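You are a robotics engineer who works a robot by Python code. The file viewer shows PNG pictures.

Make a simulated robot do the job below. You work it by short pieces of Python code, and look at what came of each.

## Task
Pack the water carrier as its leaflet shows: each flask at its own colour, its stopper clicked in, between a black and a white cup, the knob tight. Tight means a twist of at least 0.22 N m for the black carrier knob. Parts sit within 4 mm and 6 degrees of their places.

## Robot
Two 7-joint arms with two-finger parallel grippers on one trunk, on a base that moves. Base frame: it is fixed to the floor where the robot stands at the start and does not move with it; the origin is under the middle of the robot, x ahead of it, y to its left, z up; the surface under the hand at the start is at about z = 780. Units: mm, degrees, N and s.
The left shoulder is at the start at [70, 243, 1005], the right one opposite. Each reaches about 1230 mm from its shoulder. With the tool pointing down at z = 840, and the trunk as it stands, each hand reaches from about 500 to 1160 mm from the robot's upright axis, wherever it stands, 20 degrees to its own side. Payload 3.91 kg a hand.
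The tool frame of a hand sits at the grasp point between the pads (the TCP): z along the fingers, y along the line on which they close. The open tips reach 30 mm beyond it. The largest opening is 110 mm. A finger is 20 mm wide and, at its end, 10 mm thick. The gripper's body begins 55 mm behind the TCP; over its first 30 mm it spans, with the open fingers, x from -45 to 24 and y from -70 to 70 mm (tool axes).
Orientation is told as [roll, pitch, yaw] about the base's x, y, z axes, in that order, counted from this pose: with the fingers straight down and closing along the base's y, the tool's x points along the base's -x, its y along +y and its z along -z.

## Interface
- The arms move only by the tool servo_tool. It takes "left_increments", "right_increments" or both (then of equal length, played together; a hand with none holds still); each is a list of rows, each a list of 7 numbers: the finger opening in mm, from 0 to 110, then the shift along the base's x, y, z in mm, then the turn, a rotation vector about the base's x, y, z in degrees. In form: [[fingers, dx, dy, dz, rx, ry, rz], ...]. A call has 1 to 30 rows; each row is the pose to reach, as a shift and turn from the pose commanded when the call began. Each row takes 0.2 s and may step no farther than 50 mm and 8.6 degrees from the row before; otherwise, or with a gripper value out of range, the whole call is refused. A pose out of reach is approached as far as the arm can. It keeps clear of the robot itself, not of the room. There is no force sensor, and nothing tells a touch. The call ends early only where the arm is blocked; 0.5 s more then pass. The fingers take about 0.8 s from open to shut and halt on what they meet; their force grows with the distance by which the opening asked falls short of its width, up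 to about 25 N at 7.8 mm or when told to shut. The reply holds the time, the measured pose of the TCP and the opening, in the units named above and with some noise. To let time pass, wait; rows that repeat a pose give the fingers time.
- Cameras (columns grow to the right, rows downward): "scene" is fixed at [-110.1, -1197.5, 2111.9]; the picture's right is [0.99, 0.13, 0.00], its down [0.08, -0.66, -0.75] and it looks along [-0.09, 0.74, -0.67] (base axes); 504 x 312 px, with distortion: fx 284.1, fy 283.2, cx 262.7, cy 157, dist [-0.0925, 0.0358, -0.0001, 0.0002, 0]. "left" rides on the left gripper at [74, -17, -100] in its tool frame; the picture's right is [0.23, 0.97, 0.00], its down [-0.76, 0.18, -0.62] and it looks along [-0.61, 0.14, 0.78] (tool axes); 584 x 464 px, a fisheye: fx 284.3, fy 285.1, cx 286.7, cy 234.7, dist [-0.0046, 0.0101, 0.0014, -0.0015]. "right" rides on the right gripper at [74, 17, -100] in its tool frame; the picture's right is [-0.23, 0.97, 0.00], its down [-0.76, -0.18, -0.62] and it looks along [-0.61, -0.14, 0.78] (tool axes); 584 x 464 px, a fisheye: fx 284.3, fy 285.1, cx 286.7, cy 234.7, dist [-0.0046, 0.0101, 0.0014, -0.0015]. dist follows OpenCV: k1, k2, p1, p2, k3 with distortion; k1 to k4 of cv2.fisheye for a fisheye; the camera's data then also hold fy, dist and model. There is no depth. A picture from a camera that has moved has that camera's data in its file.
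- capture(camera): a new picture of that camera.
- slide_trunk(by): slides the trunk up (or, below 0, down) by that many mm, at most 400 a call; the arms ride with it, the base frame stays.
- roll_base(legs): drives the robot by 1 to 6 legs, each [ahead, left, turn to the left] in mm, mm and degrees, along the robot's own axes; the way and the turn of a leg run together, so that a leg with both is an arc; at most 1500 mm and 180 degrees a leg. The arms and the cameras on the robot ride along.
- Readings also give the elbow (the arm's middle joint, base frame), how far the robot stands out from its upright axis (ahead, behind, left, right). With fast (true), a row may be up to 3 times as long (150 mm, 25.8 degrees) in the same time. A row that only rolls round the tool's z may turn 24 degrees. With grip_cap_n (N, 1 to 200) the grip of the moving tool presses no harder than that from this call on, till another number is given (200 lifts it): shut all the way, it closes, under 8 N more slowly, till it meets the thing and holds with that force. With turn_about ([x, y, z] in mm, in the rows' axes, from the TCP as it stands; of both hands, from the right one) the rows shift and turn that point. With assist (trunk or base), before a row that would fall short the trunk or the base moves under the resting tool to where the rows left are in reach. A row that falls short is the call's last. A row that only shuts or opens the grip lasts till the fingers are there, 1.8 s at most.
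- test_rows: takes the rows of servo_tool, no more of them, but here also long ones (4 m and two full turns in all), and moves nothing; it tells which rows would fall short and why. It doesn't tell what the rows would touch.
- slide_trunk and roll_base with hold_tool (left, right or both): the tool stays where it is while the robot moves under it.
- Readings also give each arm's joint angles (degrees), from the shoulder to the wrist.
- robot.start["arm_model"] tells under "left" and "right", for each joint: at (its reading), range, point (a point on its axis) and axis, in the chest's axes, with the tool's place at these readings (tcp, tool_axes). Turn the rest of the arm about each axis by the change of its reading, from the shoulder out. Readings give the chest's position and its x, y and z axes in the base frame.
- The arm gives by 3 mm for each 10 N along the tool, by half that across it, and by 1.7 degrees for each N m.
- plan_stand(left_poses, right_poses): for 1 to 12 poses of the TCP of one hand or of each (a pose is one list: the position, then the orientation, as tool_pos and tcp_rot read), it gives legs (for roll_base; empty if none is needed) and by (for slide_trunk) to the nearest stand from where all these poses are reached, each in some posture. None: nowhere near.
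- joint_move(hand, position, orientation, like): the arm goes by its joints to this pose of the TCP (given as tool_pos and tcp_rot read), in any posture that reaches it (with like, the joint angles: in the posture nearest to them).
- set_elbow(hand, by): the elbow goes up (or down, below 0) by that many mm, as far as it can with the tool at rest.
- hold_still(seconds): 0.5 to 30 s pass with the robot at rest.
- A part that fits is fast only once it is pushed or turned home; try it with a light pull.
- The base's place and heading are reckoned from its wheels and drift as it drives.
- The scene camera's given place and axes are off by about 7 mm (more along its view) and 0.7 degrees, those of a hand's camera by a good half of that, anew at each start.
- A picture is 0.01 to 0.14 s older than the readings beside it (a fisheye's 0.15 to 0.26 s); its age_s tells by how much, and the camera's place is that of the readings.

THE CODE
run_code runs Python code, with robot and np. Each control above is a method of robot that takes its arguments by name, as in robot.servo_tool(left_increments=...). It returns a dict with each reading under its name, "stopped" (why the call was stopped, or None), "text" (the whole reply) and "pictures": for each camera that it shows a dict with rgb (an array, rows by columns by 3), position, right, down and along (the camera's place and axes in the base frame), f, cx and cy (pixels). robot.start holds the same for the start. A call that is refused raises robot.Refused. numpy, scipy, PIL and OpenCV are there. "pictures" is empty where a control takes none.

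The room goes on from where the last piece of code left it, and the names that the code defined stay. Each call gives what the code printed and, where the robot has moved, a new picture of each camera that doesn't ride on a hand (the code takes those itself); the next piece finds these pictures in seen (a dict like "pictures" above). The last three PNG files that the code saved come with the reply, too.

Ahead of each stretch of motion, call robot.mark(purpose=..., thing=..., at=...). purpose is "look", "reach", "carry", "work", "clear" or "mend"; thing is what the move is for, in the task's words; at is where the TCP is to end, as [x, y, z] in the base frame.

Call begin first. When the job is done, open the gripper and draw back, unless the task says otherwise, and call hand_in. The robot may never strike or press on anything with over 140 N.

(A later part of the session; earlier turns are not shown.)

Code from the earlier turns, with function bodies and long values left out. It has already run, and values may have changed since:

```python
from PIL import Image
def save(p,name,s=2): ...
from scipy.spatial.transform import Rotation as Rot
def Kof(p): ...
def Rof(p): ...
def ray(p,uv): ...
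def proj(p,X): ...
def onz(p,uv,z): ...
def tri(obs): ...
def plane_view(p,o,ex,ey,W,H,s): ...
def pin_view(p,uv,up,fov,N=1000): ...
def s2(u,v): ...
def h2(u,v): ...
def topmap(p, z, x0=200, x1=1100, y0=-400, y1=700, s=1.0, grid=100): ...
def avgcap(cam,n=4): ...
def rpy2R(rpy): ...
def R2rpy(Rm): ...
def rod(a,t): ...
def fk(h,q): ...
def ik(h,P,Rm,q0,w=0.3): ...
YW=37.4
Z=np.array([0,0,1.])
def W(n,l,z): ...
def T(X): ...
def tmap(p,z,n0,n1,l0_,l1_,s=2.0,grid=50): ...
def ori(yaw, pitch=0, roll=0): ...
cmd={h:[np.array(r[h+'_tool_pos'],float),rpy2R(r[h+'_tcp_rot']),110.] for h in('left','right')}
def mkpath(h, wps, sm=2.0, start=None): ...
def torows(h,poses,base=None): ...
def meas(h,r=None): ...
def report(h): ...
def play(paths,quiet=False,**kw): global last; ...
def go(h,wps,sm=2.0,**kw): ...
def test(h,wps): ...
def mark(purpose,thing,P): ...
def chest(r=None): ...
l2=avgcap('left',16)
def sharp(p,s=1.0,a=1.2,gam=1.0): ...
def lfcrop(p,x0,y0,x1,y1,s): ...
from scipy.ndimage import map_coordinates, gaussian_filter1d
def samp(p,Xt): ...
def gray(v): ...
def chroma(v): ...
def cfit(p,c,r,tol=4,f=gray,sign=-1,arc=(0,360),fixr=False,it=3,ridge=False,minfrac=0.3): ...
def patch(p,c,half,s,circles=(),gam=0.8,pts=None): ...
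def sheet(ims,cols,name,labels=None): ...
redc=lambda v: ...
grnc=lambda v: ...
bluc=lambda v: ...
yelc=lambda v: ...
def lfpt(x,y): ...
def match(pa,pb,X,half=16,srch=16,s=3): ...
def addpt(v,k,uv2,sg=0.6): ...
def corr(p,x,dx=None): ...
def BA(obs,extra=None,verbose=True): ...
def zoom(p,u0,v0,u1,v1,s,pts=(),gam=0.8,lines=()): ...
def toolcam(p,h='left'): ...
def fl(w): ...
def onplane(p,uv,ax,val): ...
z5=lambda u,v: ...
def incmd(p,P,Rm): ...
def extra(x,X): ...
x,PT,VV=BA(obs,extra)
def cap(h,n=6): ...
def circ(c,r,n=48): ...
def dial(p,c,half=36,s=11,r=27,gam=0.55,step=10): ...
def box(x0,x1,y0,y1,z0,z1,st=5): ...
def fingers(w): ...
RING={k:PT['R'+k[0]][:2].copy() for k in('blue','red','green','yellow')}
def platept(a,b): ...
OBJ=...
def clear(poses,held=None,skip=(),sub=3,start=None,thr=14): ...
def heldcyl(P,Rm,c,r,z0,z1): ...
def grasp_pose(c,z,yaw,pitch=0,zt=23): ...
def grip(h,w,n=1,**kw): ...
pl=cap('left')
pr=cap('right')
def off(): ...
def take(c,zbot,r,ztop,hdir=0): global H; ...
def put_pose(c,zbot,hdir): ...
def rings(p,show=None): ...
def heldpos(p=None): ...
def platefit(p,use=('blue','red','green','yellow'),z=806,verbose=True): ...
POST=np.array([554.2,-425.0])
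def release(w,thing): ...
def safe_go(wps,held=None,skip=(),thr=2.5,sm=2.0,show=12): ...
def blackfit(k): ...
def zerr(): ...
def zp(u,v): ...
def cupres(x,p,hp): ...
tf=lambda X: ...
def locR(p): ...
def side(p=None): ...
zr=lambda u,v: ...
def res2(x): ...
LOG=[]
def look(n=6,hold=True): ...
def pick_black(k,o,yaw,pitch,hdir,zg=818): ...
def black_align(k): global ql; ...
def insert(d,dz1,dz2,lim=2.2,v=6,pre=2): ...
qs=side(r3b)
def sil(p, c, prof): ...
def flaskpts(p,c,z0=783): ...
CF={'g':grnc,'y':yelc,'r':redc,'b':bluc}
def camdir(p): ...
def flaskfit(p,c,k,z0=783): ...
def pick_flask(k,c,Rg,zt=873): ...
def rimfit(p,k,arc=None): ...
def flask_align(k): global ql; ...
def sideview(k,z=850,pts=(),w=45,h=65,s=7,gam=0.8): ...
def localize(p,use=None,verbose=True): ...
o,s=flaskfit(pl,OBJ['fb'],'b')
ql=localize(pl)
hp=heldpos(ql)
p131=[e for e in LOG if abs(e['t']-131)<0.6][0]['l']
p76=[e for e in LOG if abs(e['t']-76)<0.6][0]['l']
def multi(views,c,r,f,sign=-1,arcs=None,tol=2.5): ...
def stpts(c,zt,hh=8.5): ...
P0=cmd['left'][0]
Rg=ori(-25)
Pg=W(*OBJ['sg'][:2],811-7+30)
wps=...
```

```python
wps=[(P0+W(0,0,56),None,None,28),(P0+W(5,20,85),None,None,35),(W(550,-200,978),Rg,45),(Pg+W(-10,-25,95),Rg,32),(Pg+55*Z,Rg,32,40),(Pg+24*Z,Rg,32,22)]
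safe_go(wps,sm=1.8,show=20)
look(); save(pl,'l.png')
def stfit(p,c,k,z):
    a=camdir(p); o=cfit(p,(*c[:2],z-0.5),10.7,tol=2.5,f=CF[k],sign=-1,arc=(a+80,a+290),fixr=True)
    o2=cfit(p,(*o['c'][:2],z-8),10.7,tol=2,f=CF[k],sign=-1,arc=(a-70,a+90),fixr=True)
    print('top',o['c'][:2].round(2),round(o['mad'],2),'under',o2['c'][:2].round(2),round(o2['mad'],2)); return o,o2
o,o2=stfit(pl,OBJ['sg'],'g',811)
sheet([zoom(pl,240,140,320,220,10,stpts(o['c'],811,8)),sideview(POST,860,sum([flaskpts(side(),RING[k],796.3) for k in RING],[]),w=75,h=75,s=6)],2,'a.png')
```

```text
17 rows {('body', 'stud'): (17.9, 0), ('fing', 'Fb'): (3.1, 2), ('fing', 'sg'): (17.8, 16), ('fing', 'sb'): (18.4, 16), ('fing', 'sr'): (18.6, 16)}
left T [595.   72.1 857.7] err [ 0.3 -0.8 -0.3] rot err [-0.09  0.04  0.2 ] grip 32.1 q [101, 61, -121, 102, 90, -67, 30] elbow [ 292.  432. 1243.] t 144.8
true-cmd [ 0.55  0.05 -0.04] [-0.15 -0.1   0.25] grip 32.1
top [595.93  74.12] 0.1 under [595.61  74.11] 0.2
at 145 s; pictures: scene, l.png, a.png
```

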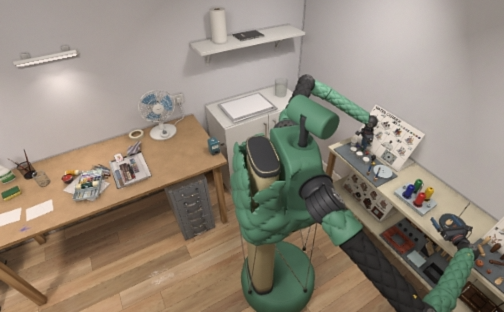

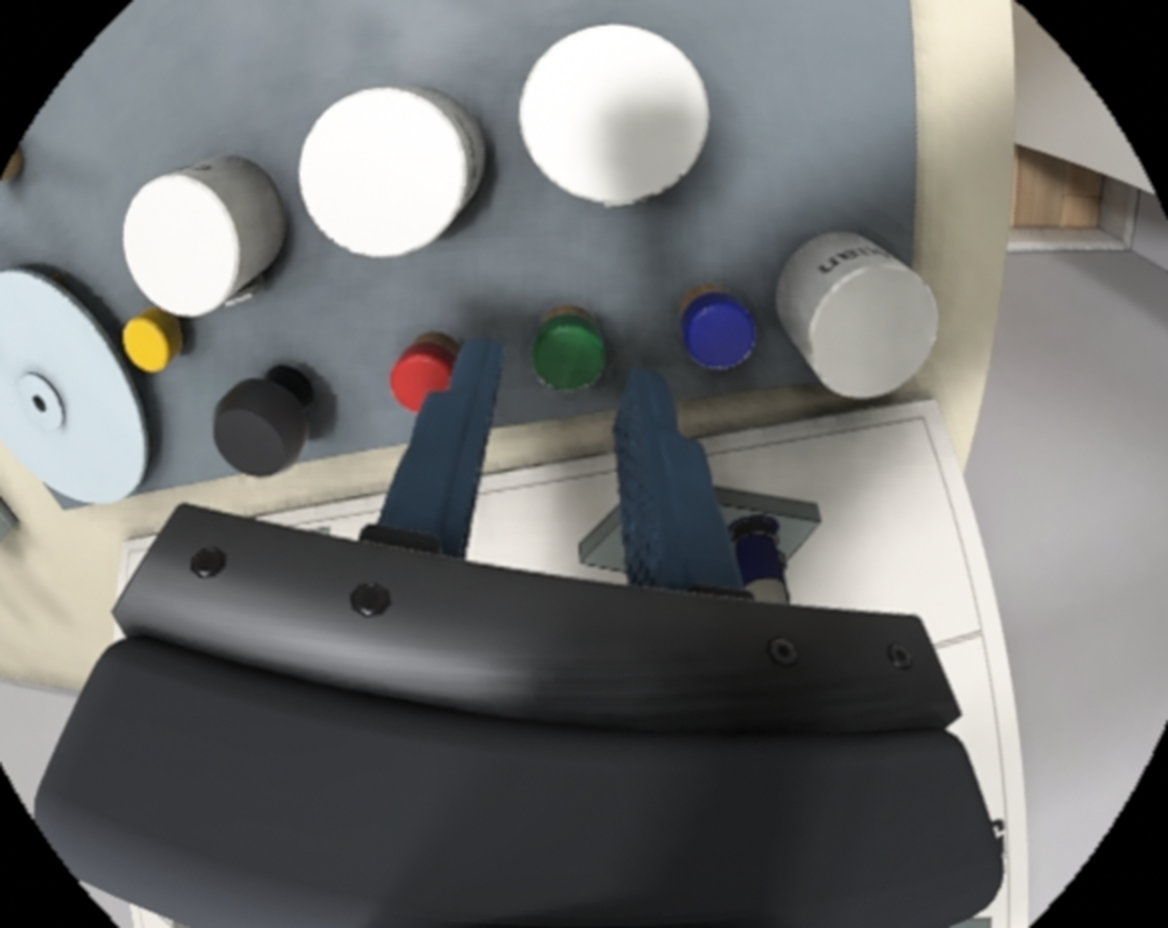

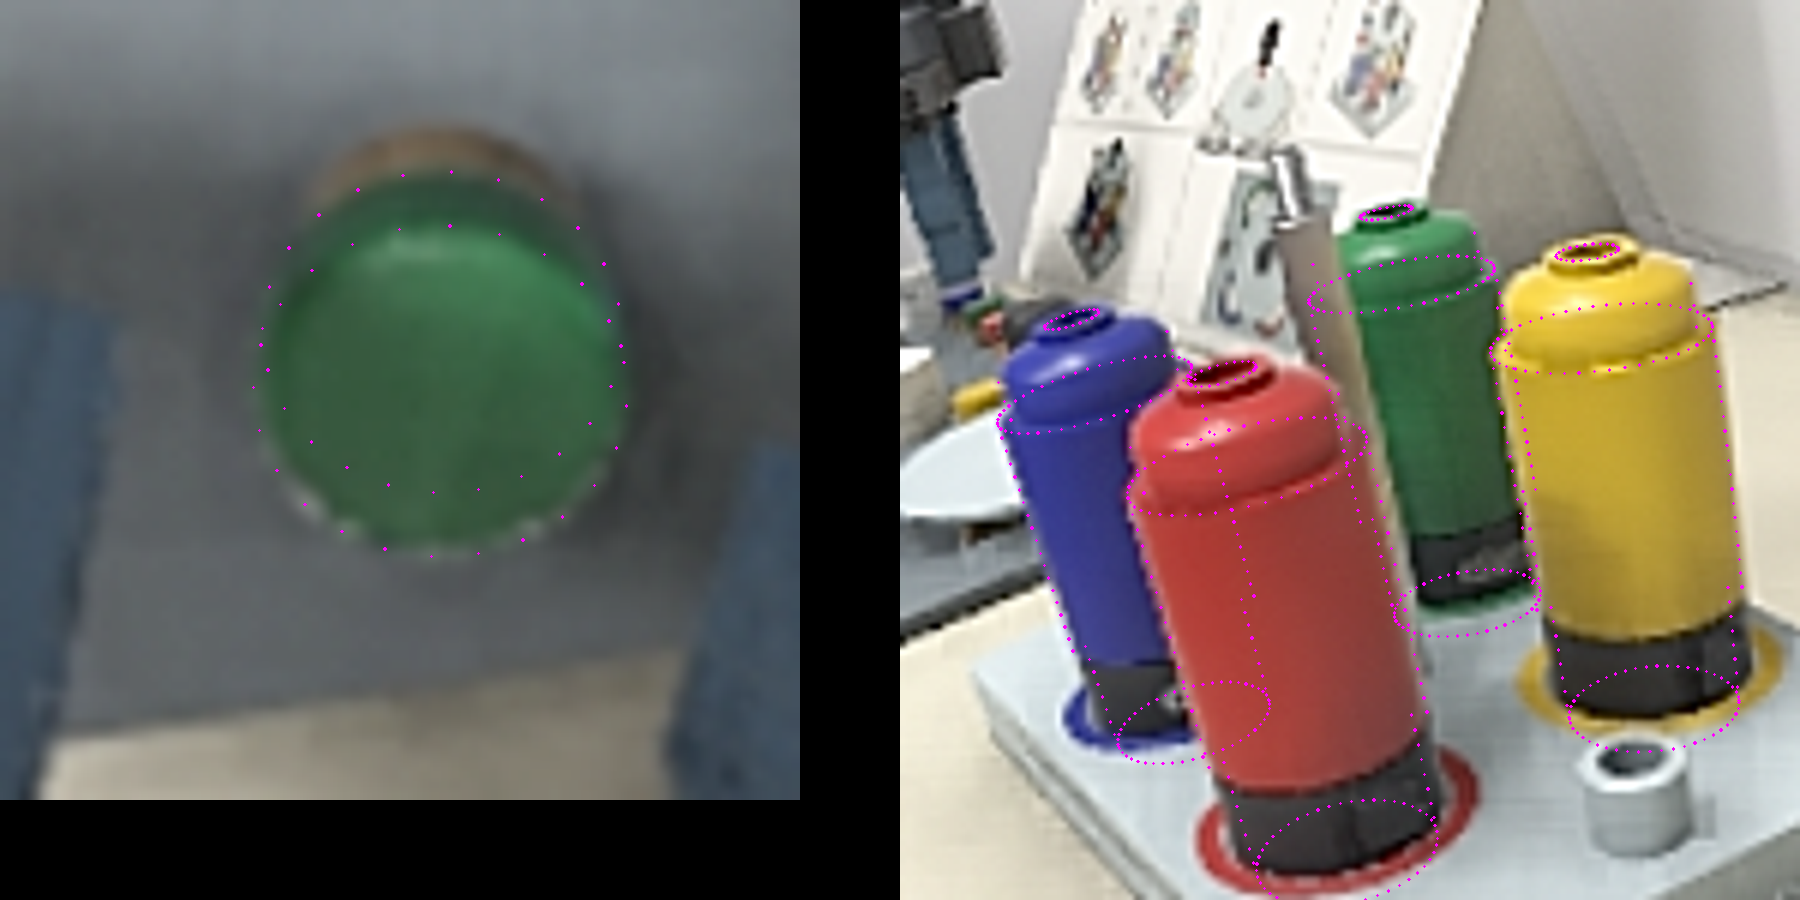

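```python
def pick_stopper(k,c,Rg,ztop):
    key='s'+k; OBJ[key][:2]=c[:2]; d=off(); d[2]=0
    go('left',[(W(*c[:2],ztop-7.7+30)-d+0.5*Rg[:,1],Rg,None,11)],1.0)
    if zerr()>2.5: raise RuntimeError('blocked')
    look(4,False); o,o2=stfit(pl,c,k,ztop)
    if o['mad']>0.4 or np.linalg.norm(o['c'][:2]-c[:2])>4: save(pl,'l.png'); raise RuntimeError('moved')
    grip('left',0); look()
    a=camdir(pl); o=cfit(pl,(*c[:2],ztop-0.5),10.7,tol=2.5,f=CF[k],sign=-1,arc=(a+125,a+240),fixr=True)
    o2=cfit(pl,(*o['c'][:2],ztop-8),10.7,tol=2,f=CF[k],sign=-1,arc=(a-50,a+65),fixr=True); print(o['c'],o['mad'],o2['c'],o2['mad'])
    cc=(o['c'][:2]+o2['c'][:2])/2
    take(cc,ztop-20,10.7,ztop,0); H['R']=cmd['left'][1].T@Rot.from_euler('z',YW,degrees=True).as_matrix(); OBJ[key][3]=ztop-8 if k!='y' else 780
    return cc
cc=pick_stopper('g',(o['c']+o2['c'])/2,Rg,811)
zoom(pl,235,145,325,235,10,stpts(cc,811,8),gam=0.6).save('a.png')
```

```text
left T [596.   74.  833.2] err [ 0.6 -0.5 -0.1] rot err [-0.09  0.04  0.3 ] grip 32.1 q [99, 61, -121, 102, 89, -66, 30] elbow [ 292.  430. 1230.] t 146.3
true-cmd [-0.01 -0.33  1.58] [-0.23 -0.01  0.25] grip 32.1
top [594.67  73.4 ] 0.2 under [594.52  73.48] 0.09
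grip 20.8
true-cmd [-1.23 -0.71  1.55] [-0.25  0.02 -0.07] grip 20.8
[595.62890875  72.4796921  810.5       ] 0.3213611928298832 [594.98103295  72.62819374 803.        ] 0.09785592198260051
in hand [-1.47 -0.49 43.85]
at 148 s; pictures: scene, a.png
```

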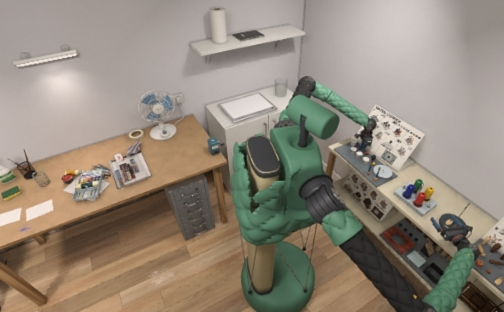

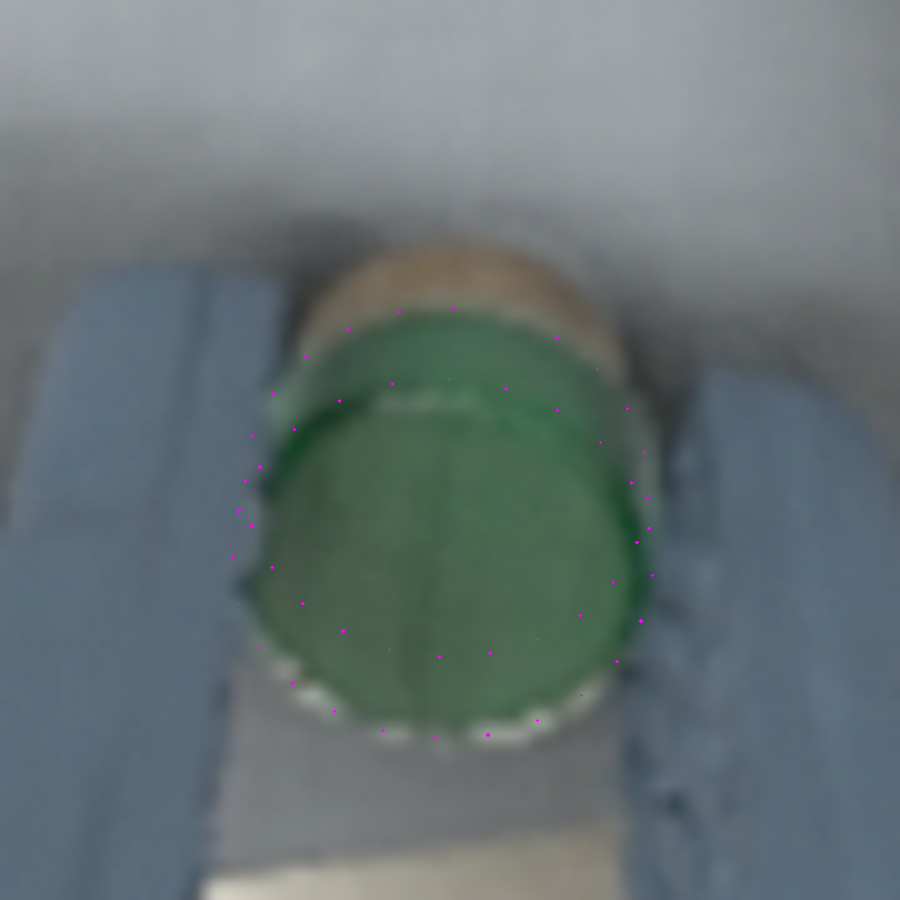

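```python
Pp,Rp=put_pose(RING['green'],903.5,0); P0=cmd['left'][0]
mark('carry','green stopper',Pp-16*Z)
go('left',[(P0+30*Z,None,None,12)],1.0); look(4,False)
hp=heldpos()
sheet([zoom(pl,235,125,325,225,9,stpts(hp,hp[2]+20,8)+circ(hp,5.7,16),gam=0.6),zoom(side(),200,65,260,125,14)],2,'a.png')
```

```text
left T [595.7  74.9 863.9] err [0.3 0.3 0.6] rot err [-0.18  0.08  0.1 ] grip 20.8 q [102, 61, -121, 103, 91, -68, 30] elbow [ 284.  434. 1244.] t 148.7
true-cmd [-0.34 -0.23  1.3 ] [-0.15  0.04  0.01] grip 20.8
at 149 s; pictures: scene, a.png
```

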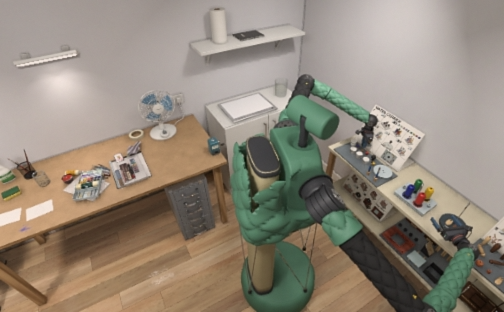

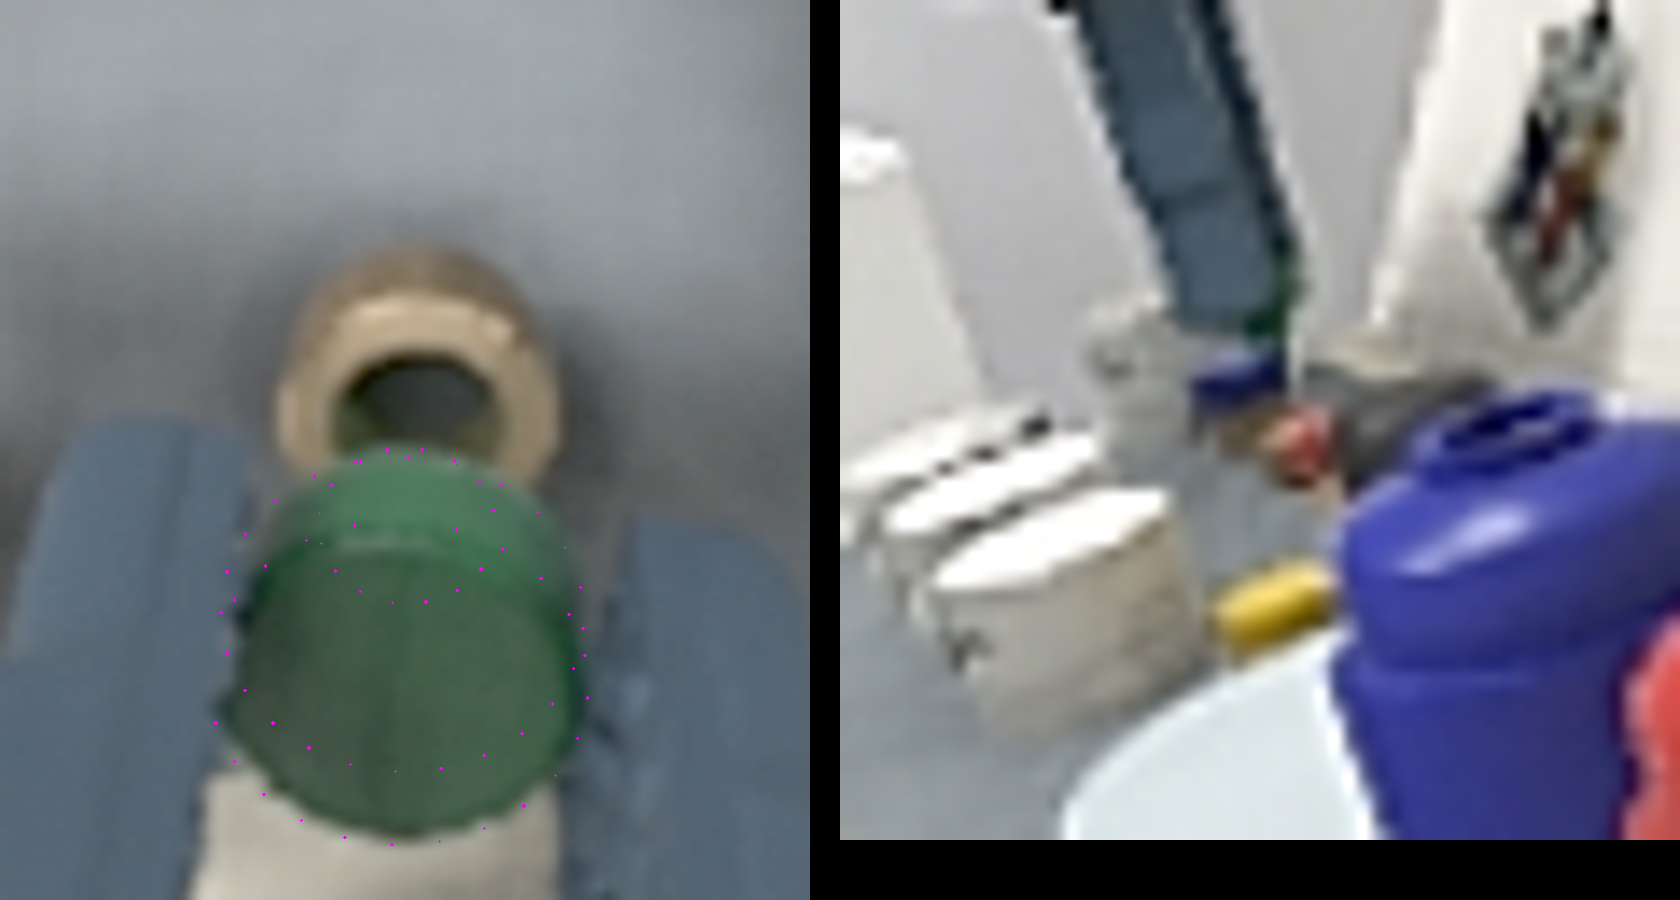

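```python
P0=cmd['left'][0]; Pp=Pp+W(0.6,0,-0.6)
wps=[(P0+W(-8,-30,55),None,None),(W(585,-200,975),Rp,None),(Pp+W(0,25,32),Rp,None),(Pp+W(0,0,16),Rp,None,22),(Pp,Rp,None,10)]
safe_go(wps,H['cyl'],sm=1.6,show=20,skip=('sg',)); look()
def st_align(k):
    global ql
    ql=localize(pl); hp=heldpos(ql); a=camdir(ql)
    s=cfit(ql,(*RING[k],881.3),21.7,tol=2.5,f=CF[k[0]],sign=-1,arc=(a-55,a+65),fixr=True)
    print('held',(hp[:2]-RING[k]).round(2),'z',hp[2].round(1),'shoulder',(s['c'][:2]-RING[k]).round(2),round(s['mad'],2))
    q=side(); u,v=proj(q,W(*RING[k],903)).astype(int)
    c=RING[k]; pts=circ([*c,898.8],6,24)+circ([*c,898.8],9,24)+circ([*c,881.3],21.7)
    sheet([zoom(ql,235,115,325,225,9,pts+stpts(hp,hp[2]+20,8),gam=0.7),zoom(q,u-20,v-25,u+20,v+20,22,pts+circ(hp,5.7,24),gam=0.7)],2,'a.png')
    return hp,s
hp,s=st_align('green'); save(pl,'l.png')
```

```text
15 rows {('held', 'Fg'): (3.9, 14), ('fing', 'Fg'): (17.8, 14)}
left T [ 591.2 -384.9  946.9] err [ 0.  -1.2  0.1] rot err [-0.05  0.13  0.  ] grip 20.8 q [100, 20, -112, 84, 101, -73, 51] elbow [ 428.   77. 1283.] t 152.7
true-cmd [ 0.38 -1.89  0.7 ] [-0.11 -0.02  0.02] grip 20.8
 localize [('b', 36), ('r', 47), ('g', 45), ('y', 38)] [-0.    1.7  -0.23] [ 0.04 -0.02 -0.02] dr -0.01 mad 0.12 tool-cmd [ 0.4  -0.15  0.48]
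held [ 1.02 -0.2 ] z 903.4 shoulder [ 0.7  -0.29] 0.1
at 153 s; pictures: scene, a.png, l.png
```

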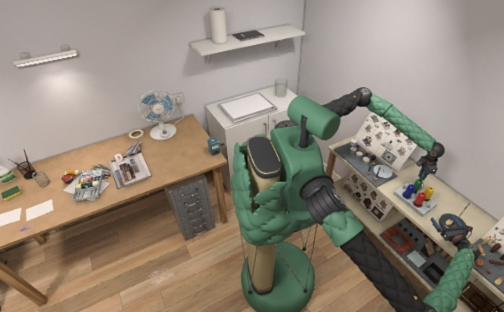

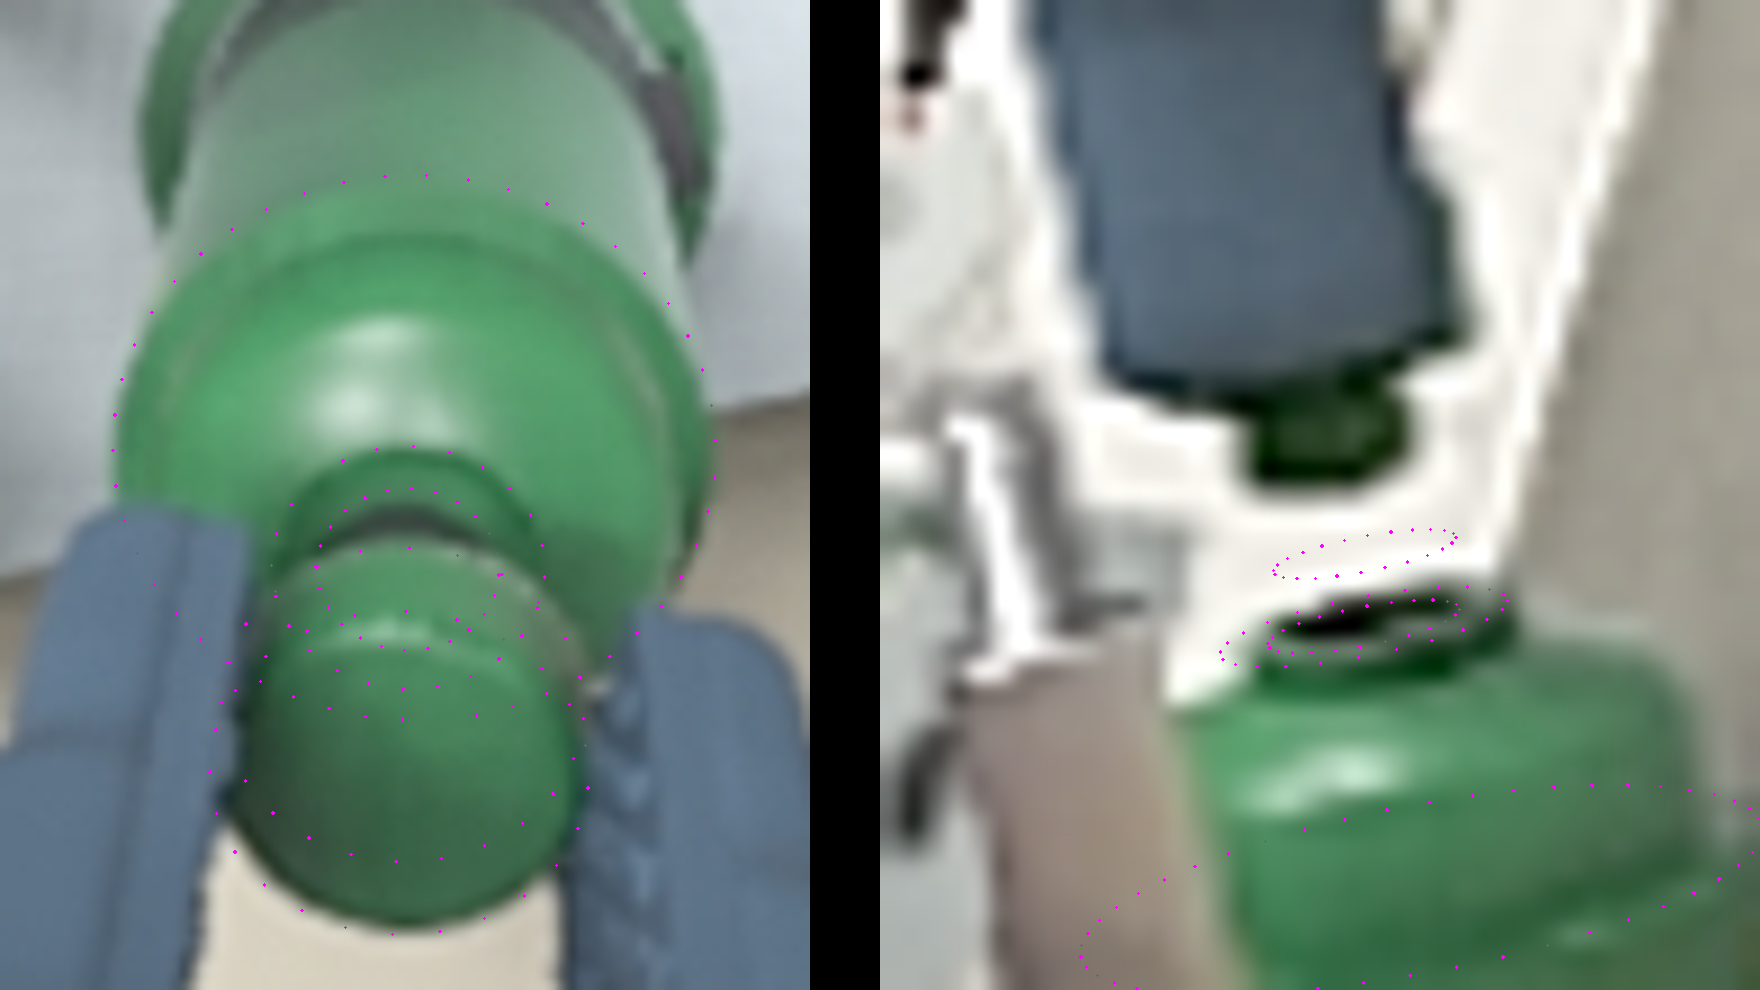

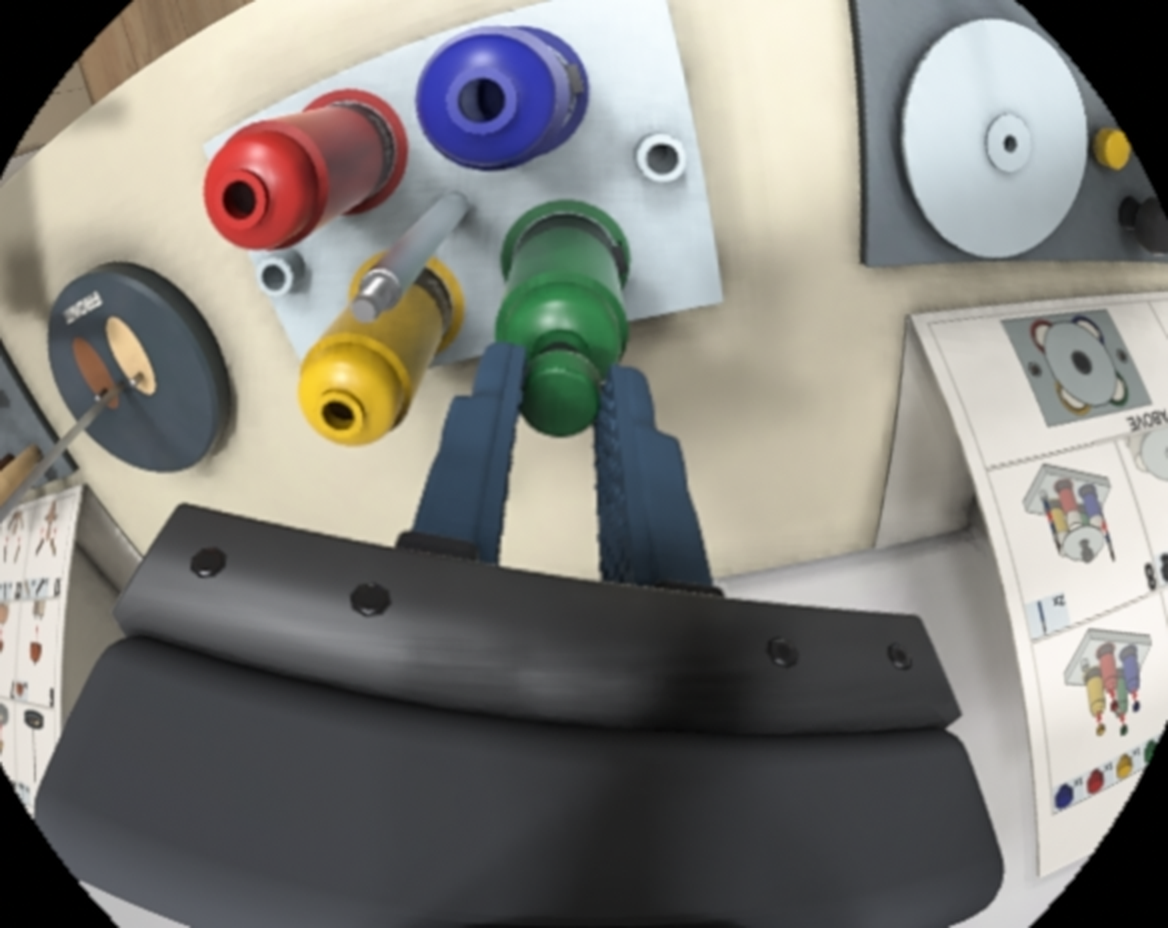

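```python
q=side()
def tipbox(p,w): return [[p['tP']+p['tR']@np.array([x_,s*y_,30.]) for x_,y_ in[(10,w/2+1),(10,w/2+9),(-10,w/2+9),(-10,w/2+1),(10,w/2+1)]] for s in(-1,1)]
def sidelat(q,c,zs,f,sign,r,tol=4,thr=None):
    # left and right edges of a turned part across the side view, in mm from c
    o=T(q['position']); v=np.array(c[:2])-o[:2]; v/=np.linalg.norm(v); u=np.array([v[1],-v[0]]); out=[]
    for z in zs:
        t=np.arange(-r-tol,r+tol,0.1); X=np.c_[c[0]+t*u[0],c[1]+t*u[1],np.full(len(t),z)]
        val=f(samp(q,X)); g=gaussian_filter1d(val,4,order=1,mode='nearest')*sign; m=len(t)//2
        a=t[g[:m].argmax()]; b=t[m+(-g[m:]).argmax()]; out.append((z,round((a+b)/2,2),round((b-a)/2,2)))
    return out,u
lin=lambda v:((v/255.).clip(0,1)**2.2).mean(-1)
print(sidelat(q,RING['green'],np.arange(907,914,1.),lin,-1,5.7))
X=np.array([[*RING['green'],z] for z in np.arange(900,918,1.)]); print(np.c_[X[:,2],samp(q,X-[0.8,-0.4,0])].round().tolist())
u,v=proj(q,W(*RING['green'],908)).astype(int)
a=zoom(q,u-20,v-22,u+20,v+18,22,circ([*RING['green'],898.8],6,24)+circ([*RING['green'],908.5],5.7,24)+circ([*RING['green'],916],10.7,24),gam=0.7,lines=tipbox(ql,20.8))
ims=[a,patch(ql,(*RING['blue'],898.8),14,30,[((*RING['blue'],898.8),6)],gam=0.7)]
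sheet(ims,2,'a.png')
for k in('blue','red','yellow'):
    o_=cfit(ql,(*RING[k],898.8),6,tol=2.5,sign=1); print(k,(o_['c'][:2]-RING[k]).round(2),o_['r'],o_['mad'])
o_=cfit(ql,(*RING['green'],898.8),6,tol=1.5,sign=1,arc=(camdir(ql)-35,camdir(ql)+50),fixr=True); print((o_['c'][:2]-RING['green']).round(2),o_['mad'])
```

```text
([(np.float64(907.0), np.float64(-0.3), np.float64(3.1)), (np.float64(908.0), np.float64(0.25), np.float64(5.25)), (np.float64(909.0), np.float64(0.1), np.float64(5.8)), (np.float64(910.0), np.float64(0.05), np.float64(6.05)), (np.float64(911.0), np.float64(0.15), np.float64(6.15)), (np.float64(912.0), np.float64(0.25), np.float64(6.15)), (np.float64(913.0), np.float64(0.1), np.float64(6.2))], array([ 0.90350589, -0.42857567]))
[[900.0, 27.0, 31.0, 22.0], [901.0, 143.0, 144.0, 135.0], [902.0, 249.0, 248.0, 239.0], [903.0, 245.0, 242.0, 232.0], [904.0, 227.0, 224.0, 214.0], [905.0, 237.0, 233.0, 224.0], [906.0, 240.0, 238.0, 229.0], [907.0, 181.0, 182.0, 172.0], [908.0, 90.0, 95.0, 83.0], [909.0, 28.0, 38.0, 24.0], [910.0, 15.0, 29.0, 12.0], [911.0, 22.0, 38.0, 20.0], [912.0, 20.0, 37.0, 19.0], [913.0, 13.0, 29.0, 14.0], [914.0, 8.0, 23.0, 11.0], [915.0, 13.0, 25.0, 17.0], [916.0, 31.0, 42.0, 40.0], [917.0, 44.0, 56.0, 59.0]]
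blue [ 0.89 -0.47] 6.006232259625322 0.011072007358565727
red [0.81 1.69] 5.911951988792275 0.008674882945862716
yellow [0.89 0.21] 5.8481184824029375 0.09178174997351318
[ 0.97 -0.42] 0.01853192653581992
at 153 s; pictures: a.png
```

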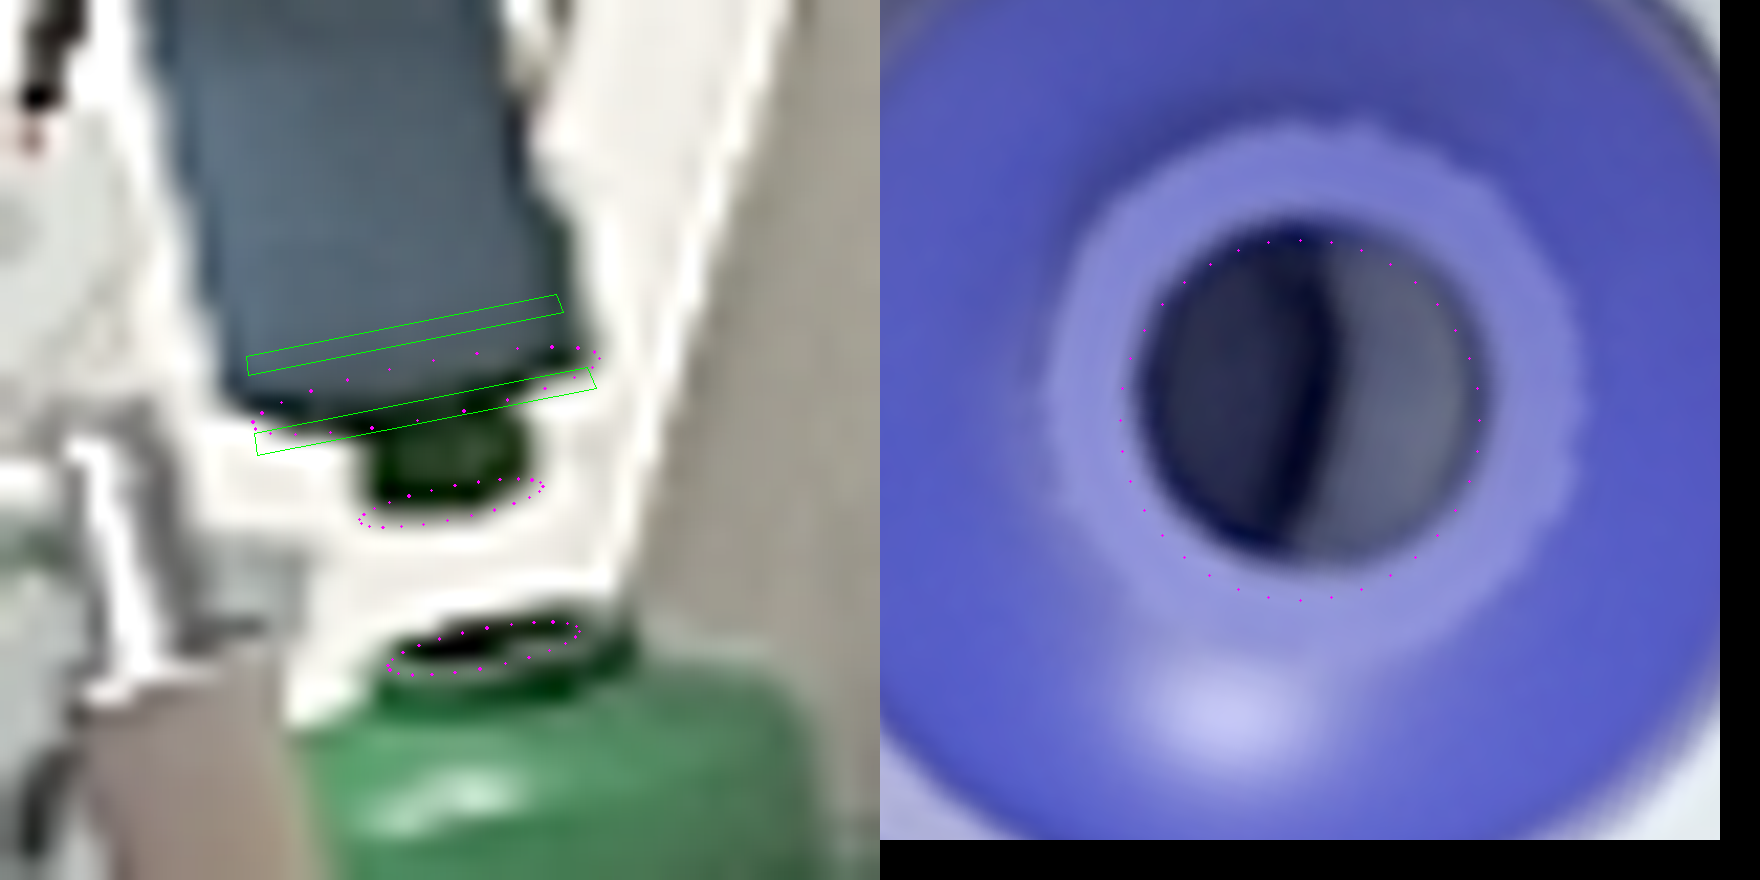

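```python
Ph=cmd['left'][0]+W(0.3,-0.4,0)
mark('work','green stopper',Ph-20*Z)
go('left',[(Ph-3*Z,None,None,5),(Ph-13.5*Z,None,None,6)],0.6)
assert zerr()<2.5
def stview(k,name='a.png'):
    global ql
    ql=localize(pl); hp=heldpos(ql); print('head underside z',(hp[2]+12.6).round(1),'xy',(hp[:2]-RING[k]).round(2))
    q=side(); u,v=proj(q,W(*RING[k],898)).astype(int); c=RING[k]
    sheet([zoom(ql,235,125,325,235,8,stpts(hp,hp[2]+20,8),gam=0.7),zoom(q,u-22,v-22,u+22,v+22,20,circ([*c,898.8],10.7,24)+circ([*c,881.3],21.7),gam=0.7)],2,name)
    return hp
go('left',[(Ph-21.5*Z,None,None,4)],0.6)
look(); hp=stview('green')
```

```text
left T [ 590.3 -384.1  934. ] err [-1.2  0.   0.7] rot err [-0.05  0.13  0.  ] grip 20.7 q [99, 20, -112, 84, 101, -72, 51] elbow [ 430.   79. 1276.] t 154.1
left T [ 591.1 -385.   928.6] err [-0.4 -0.9  3.3] rot err [-0.31  0.04 -0.  ] grip 20.7 q [99, 20, -112, 84, 100, -72, 51] elbow [ 433.   77. 1270.] t 154.9
true-cmd [-0.32 -0.69  4.17] [-0.19 -0.05  0.08] grip 20.7
 localize [('b', 35), ('r', 47), ('g', 41), ('y', 36)] [-0.24  0.15  0.01] [-0.03 -0.01 -0.01] dr 0.01 mad 0.12 tool-cmd [-0.55 -0.61  4.2 ]
head underside z 898.2 xy [ 0.4  -1.17]
at 155 s; pictures: scene, a.png
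```

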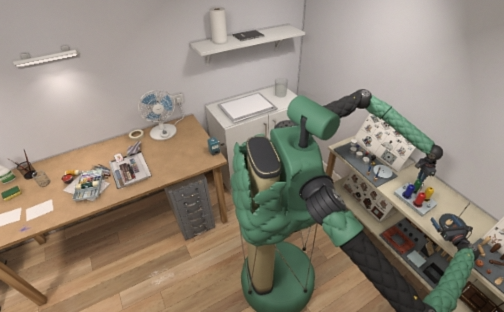

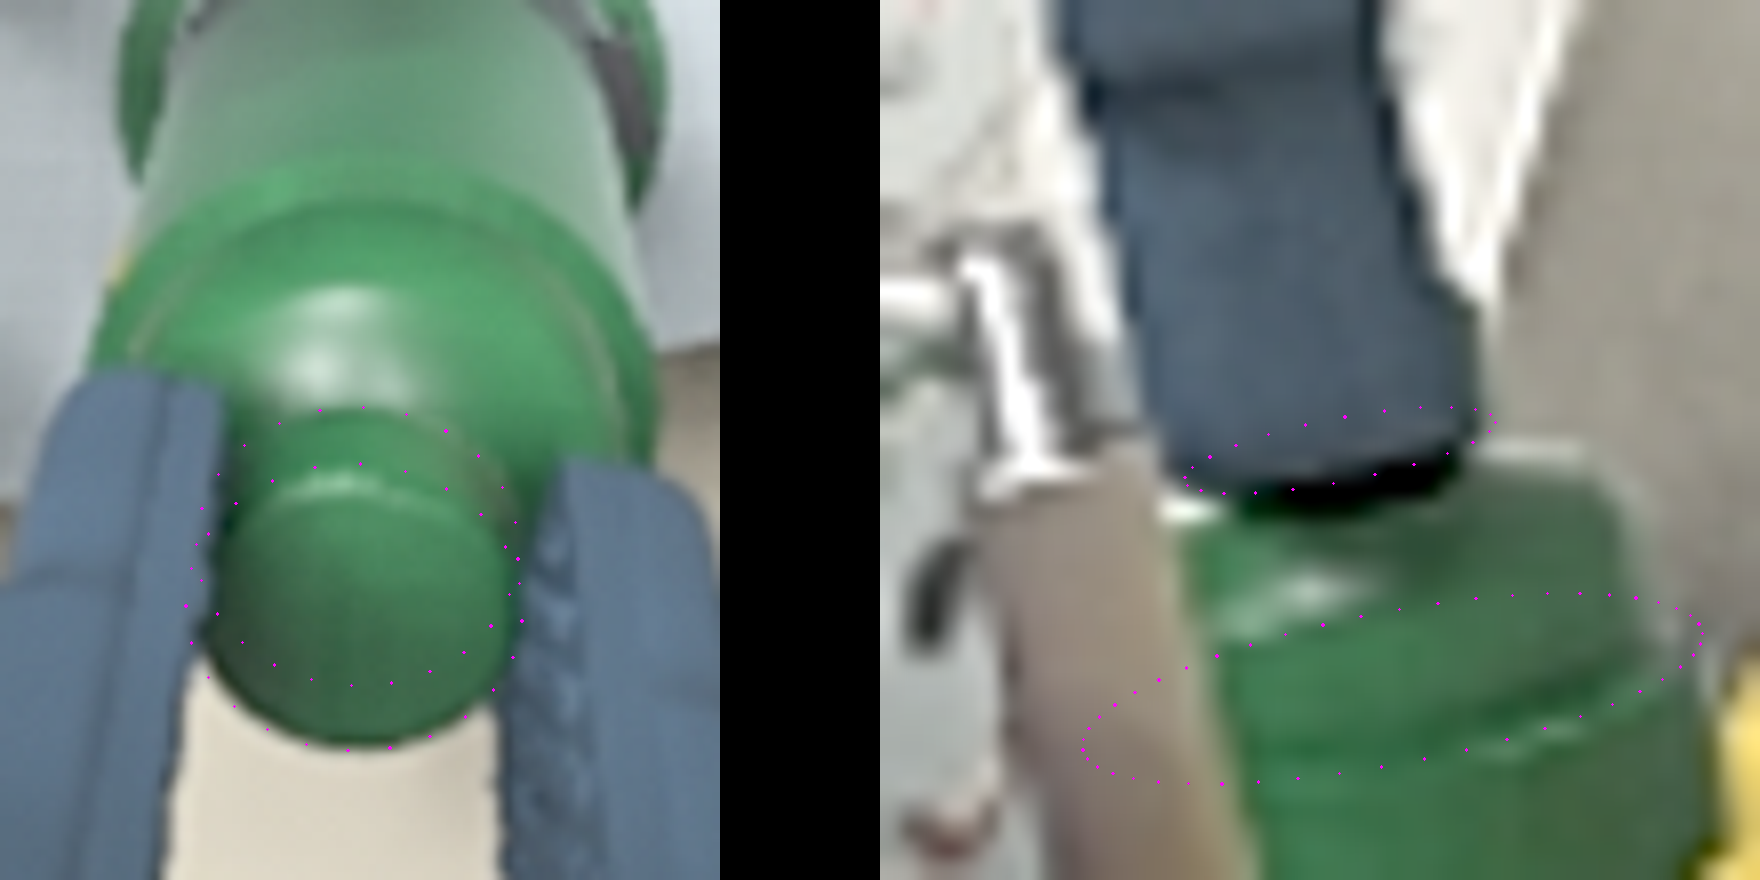

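```python
go('left',[(Ph-25*Z,None,None,4)],0.5)
look(); hp=stview('green'); r_pressed=pr
go('left',[(Ph-13.3*Z,None,None,6)],0.6)
look(); hp=stview('green','b.png')
def flaskz(k,p,ref):
    # vertical shift of a flask in the side view against an earlier picture
    q=side(p); q0=side(ref); o=T(q['position']); c=RING[k]; v=c-o[:2]; v/=np.linalg.norm(v); u=np.array([v[1],-v[0]])
    an=np.radians({'green':np.arange(5,50,8),'blue':np.arange(-65,-25,8)}.get(k,np.arange(-40,41,10))); pts=c+21.7*(np.sin(an)[:,None]*u-np.cos(an)[:,None]*v)
    out=[]
    for z0,z1 in((815,838),(872,893)):
        zs=np.arange(z0,z1,0.1); X=np.concatenate([np.broadcast_to(pts[:,None],(len(pts),len(zs),2)),np.broadcast_to(zs[None,:,None],(len(pts),len(zs),1))],-1)
        pf_=[gaussian_filter1d(CF[k[0]](samp(x,X)).mean(0),4,order=1,mode='nearest') for x in(q0,q)]
        out.append([round(float(zs[np.abs(g).argmax()]),1) for g in pf_])
    return out
print(flaskz('green',pr,r_pressed))
```

```text
left T [ 591.5 -385.   928.1] err [-0.  -0.9  6.3] rot err [-0.45 -0.01 -0.1 ] grip 20.7 q [98, 20, -112, 84, 100, -72, 51] elbow [ 430.   78. 1271.] t 155.9
true-cmd [-0.98  0.07  6.95] [-0.31 -0.09  0.02] grip 20.6
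 localize [('b', 35), ('r', 47), ('g', 41), ('y', 36)] [ 0.56 -0.51  0.31] [-0.01 -0.03  0.04] dr 0.01 mad 0.11 tool-cmd [-0.34 -0.4   7.31]
head underside z 897.8 xy [ 0.66 -1.04]
left T [ 590.9 -383.9  934.4] err [-0.6  0.2  0.9] rot err [-0.05  0.13  0.  ] grip 20.3 q [100, 20, -112, 84, 101, -72, 51] elbow [ 429.   79. 1281.] t 157.4
true-cmd [-0.61  0.55  0.41] [-0.15  0.06  0.05] grip 20.3
 localize [('b', 36), ('r', 47), ('g', 41), ('y', 35)] [ 0.53  0.01 -0.03] [-0.   -0.01 -0.01] dr 0.02 mad 0.12 tool-cmd [-0.06  0.55  0.4 ]
head underside z 902.6 xy [0.81 0.04]
[[824.0, 825.6], [882.5, 887.4]]
at 158 s; pictures: scene, a.png, b.png
```

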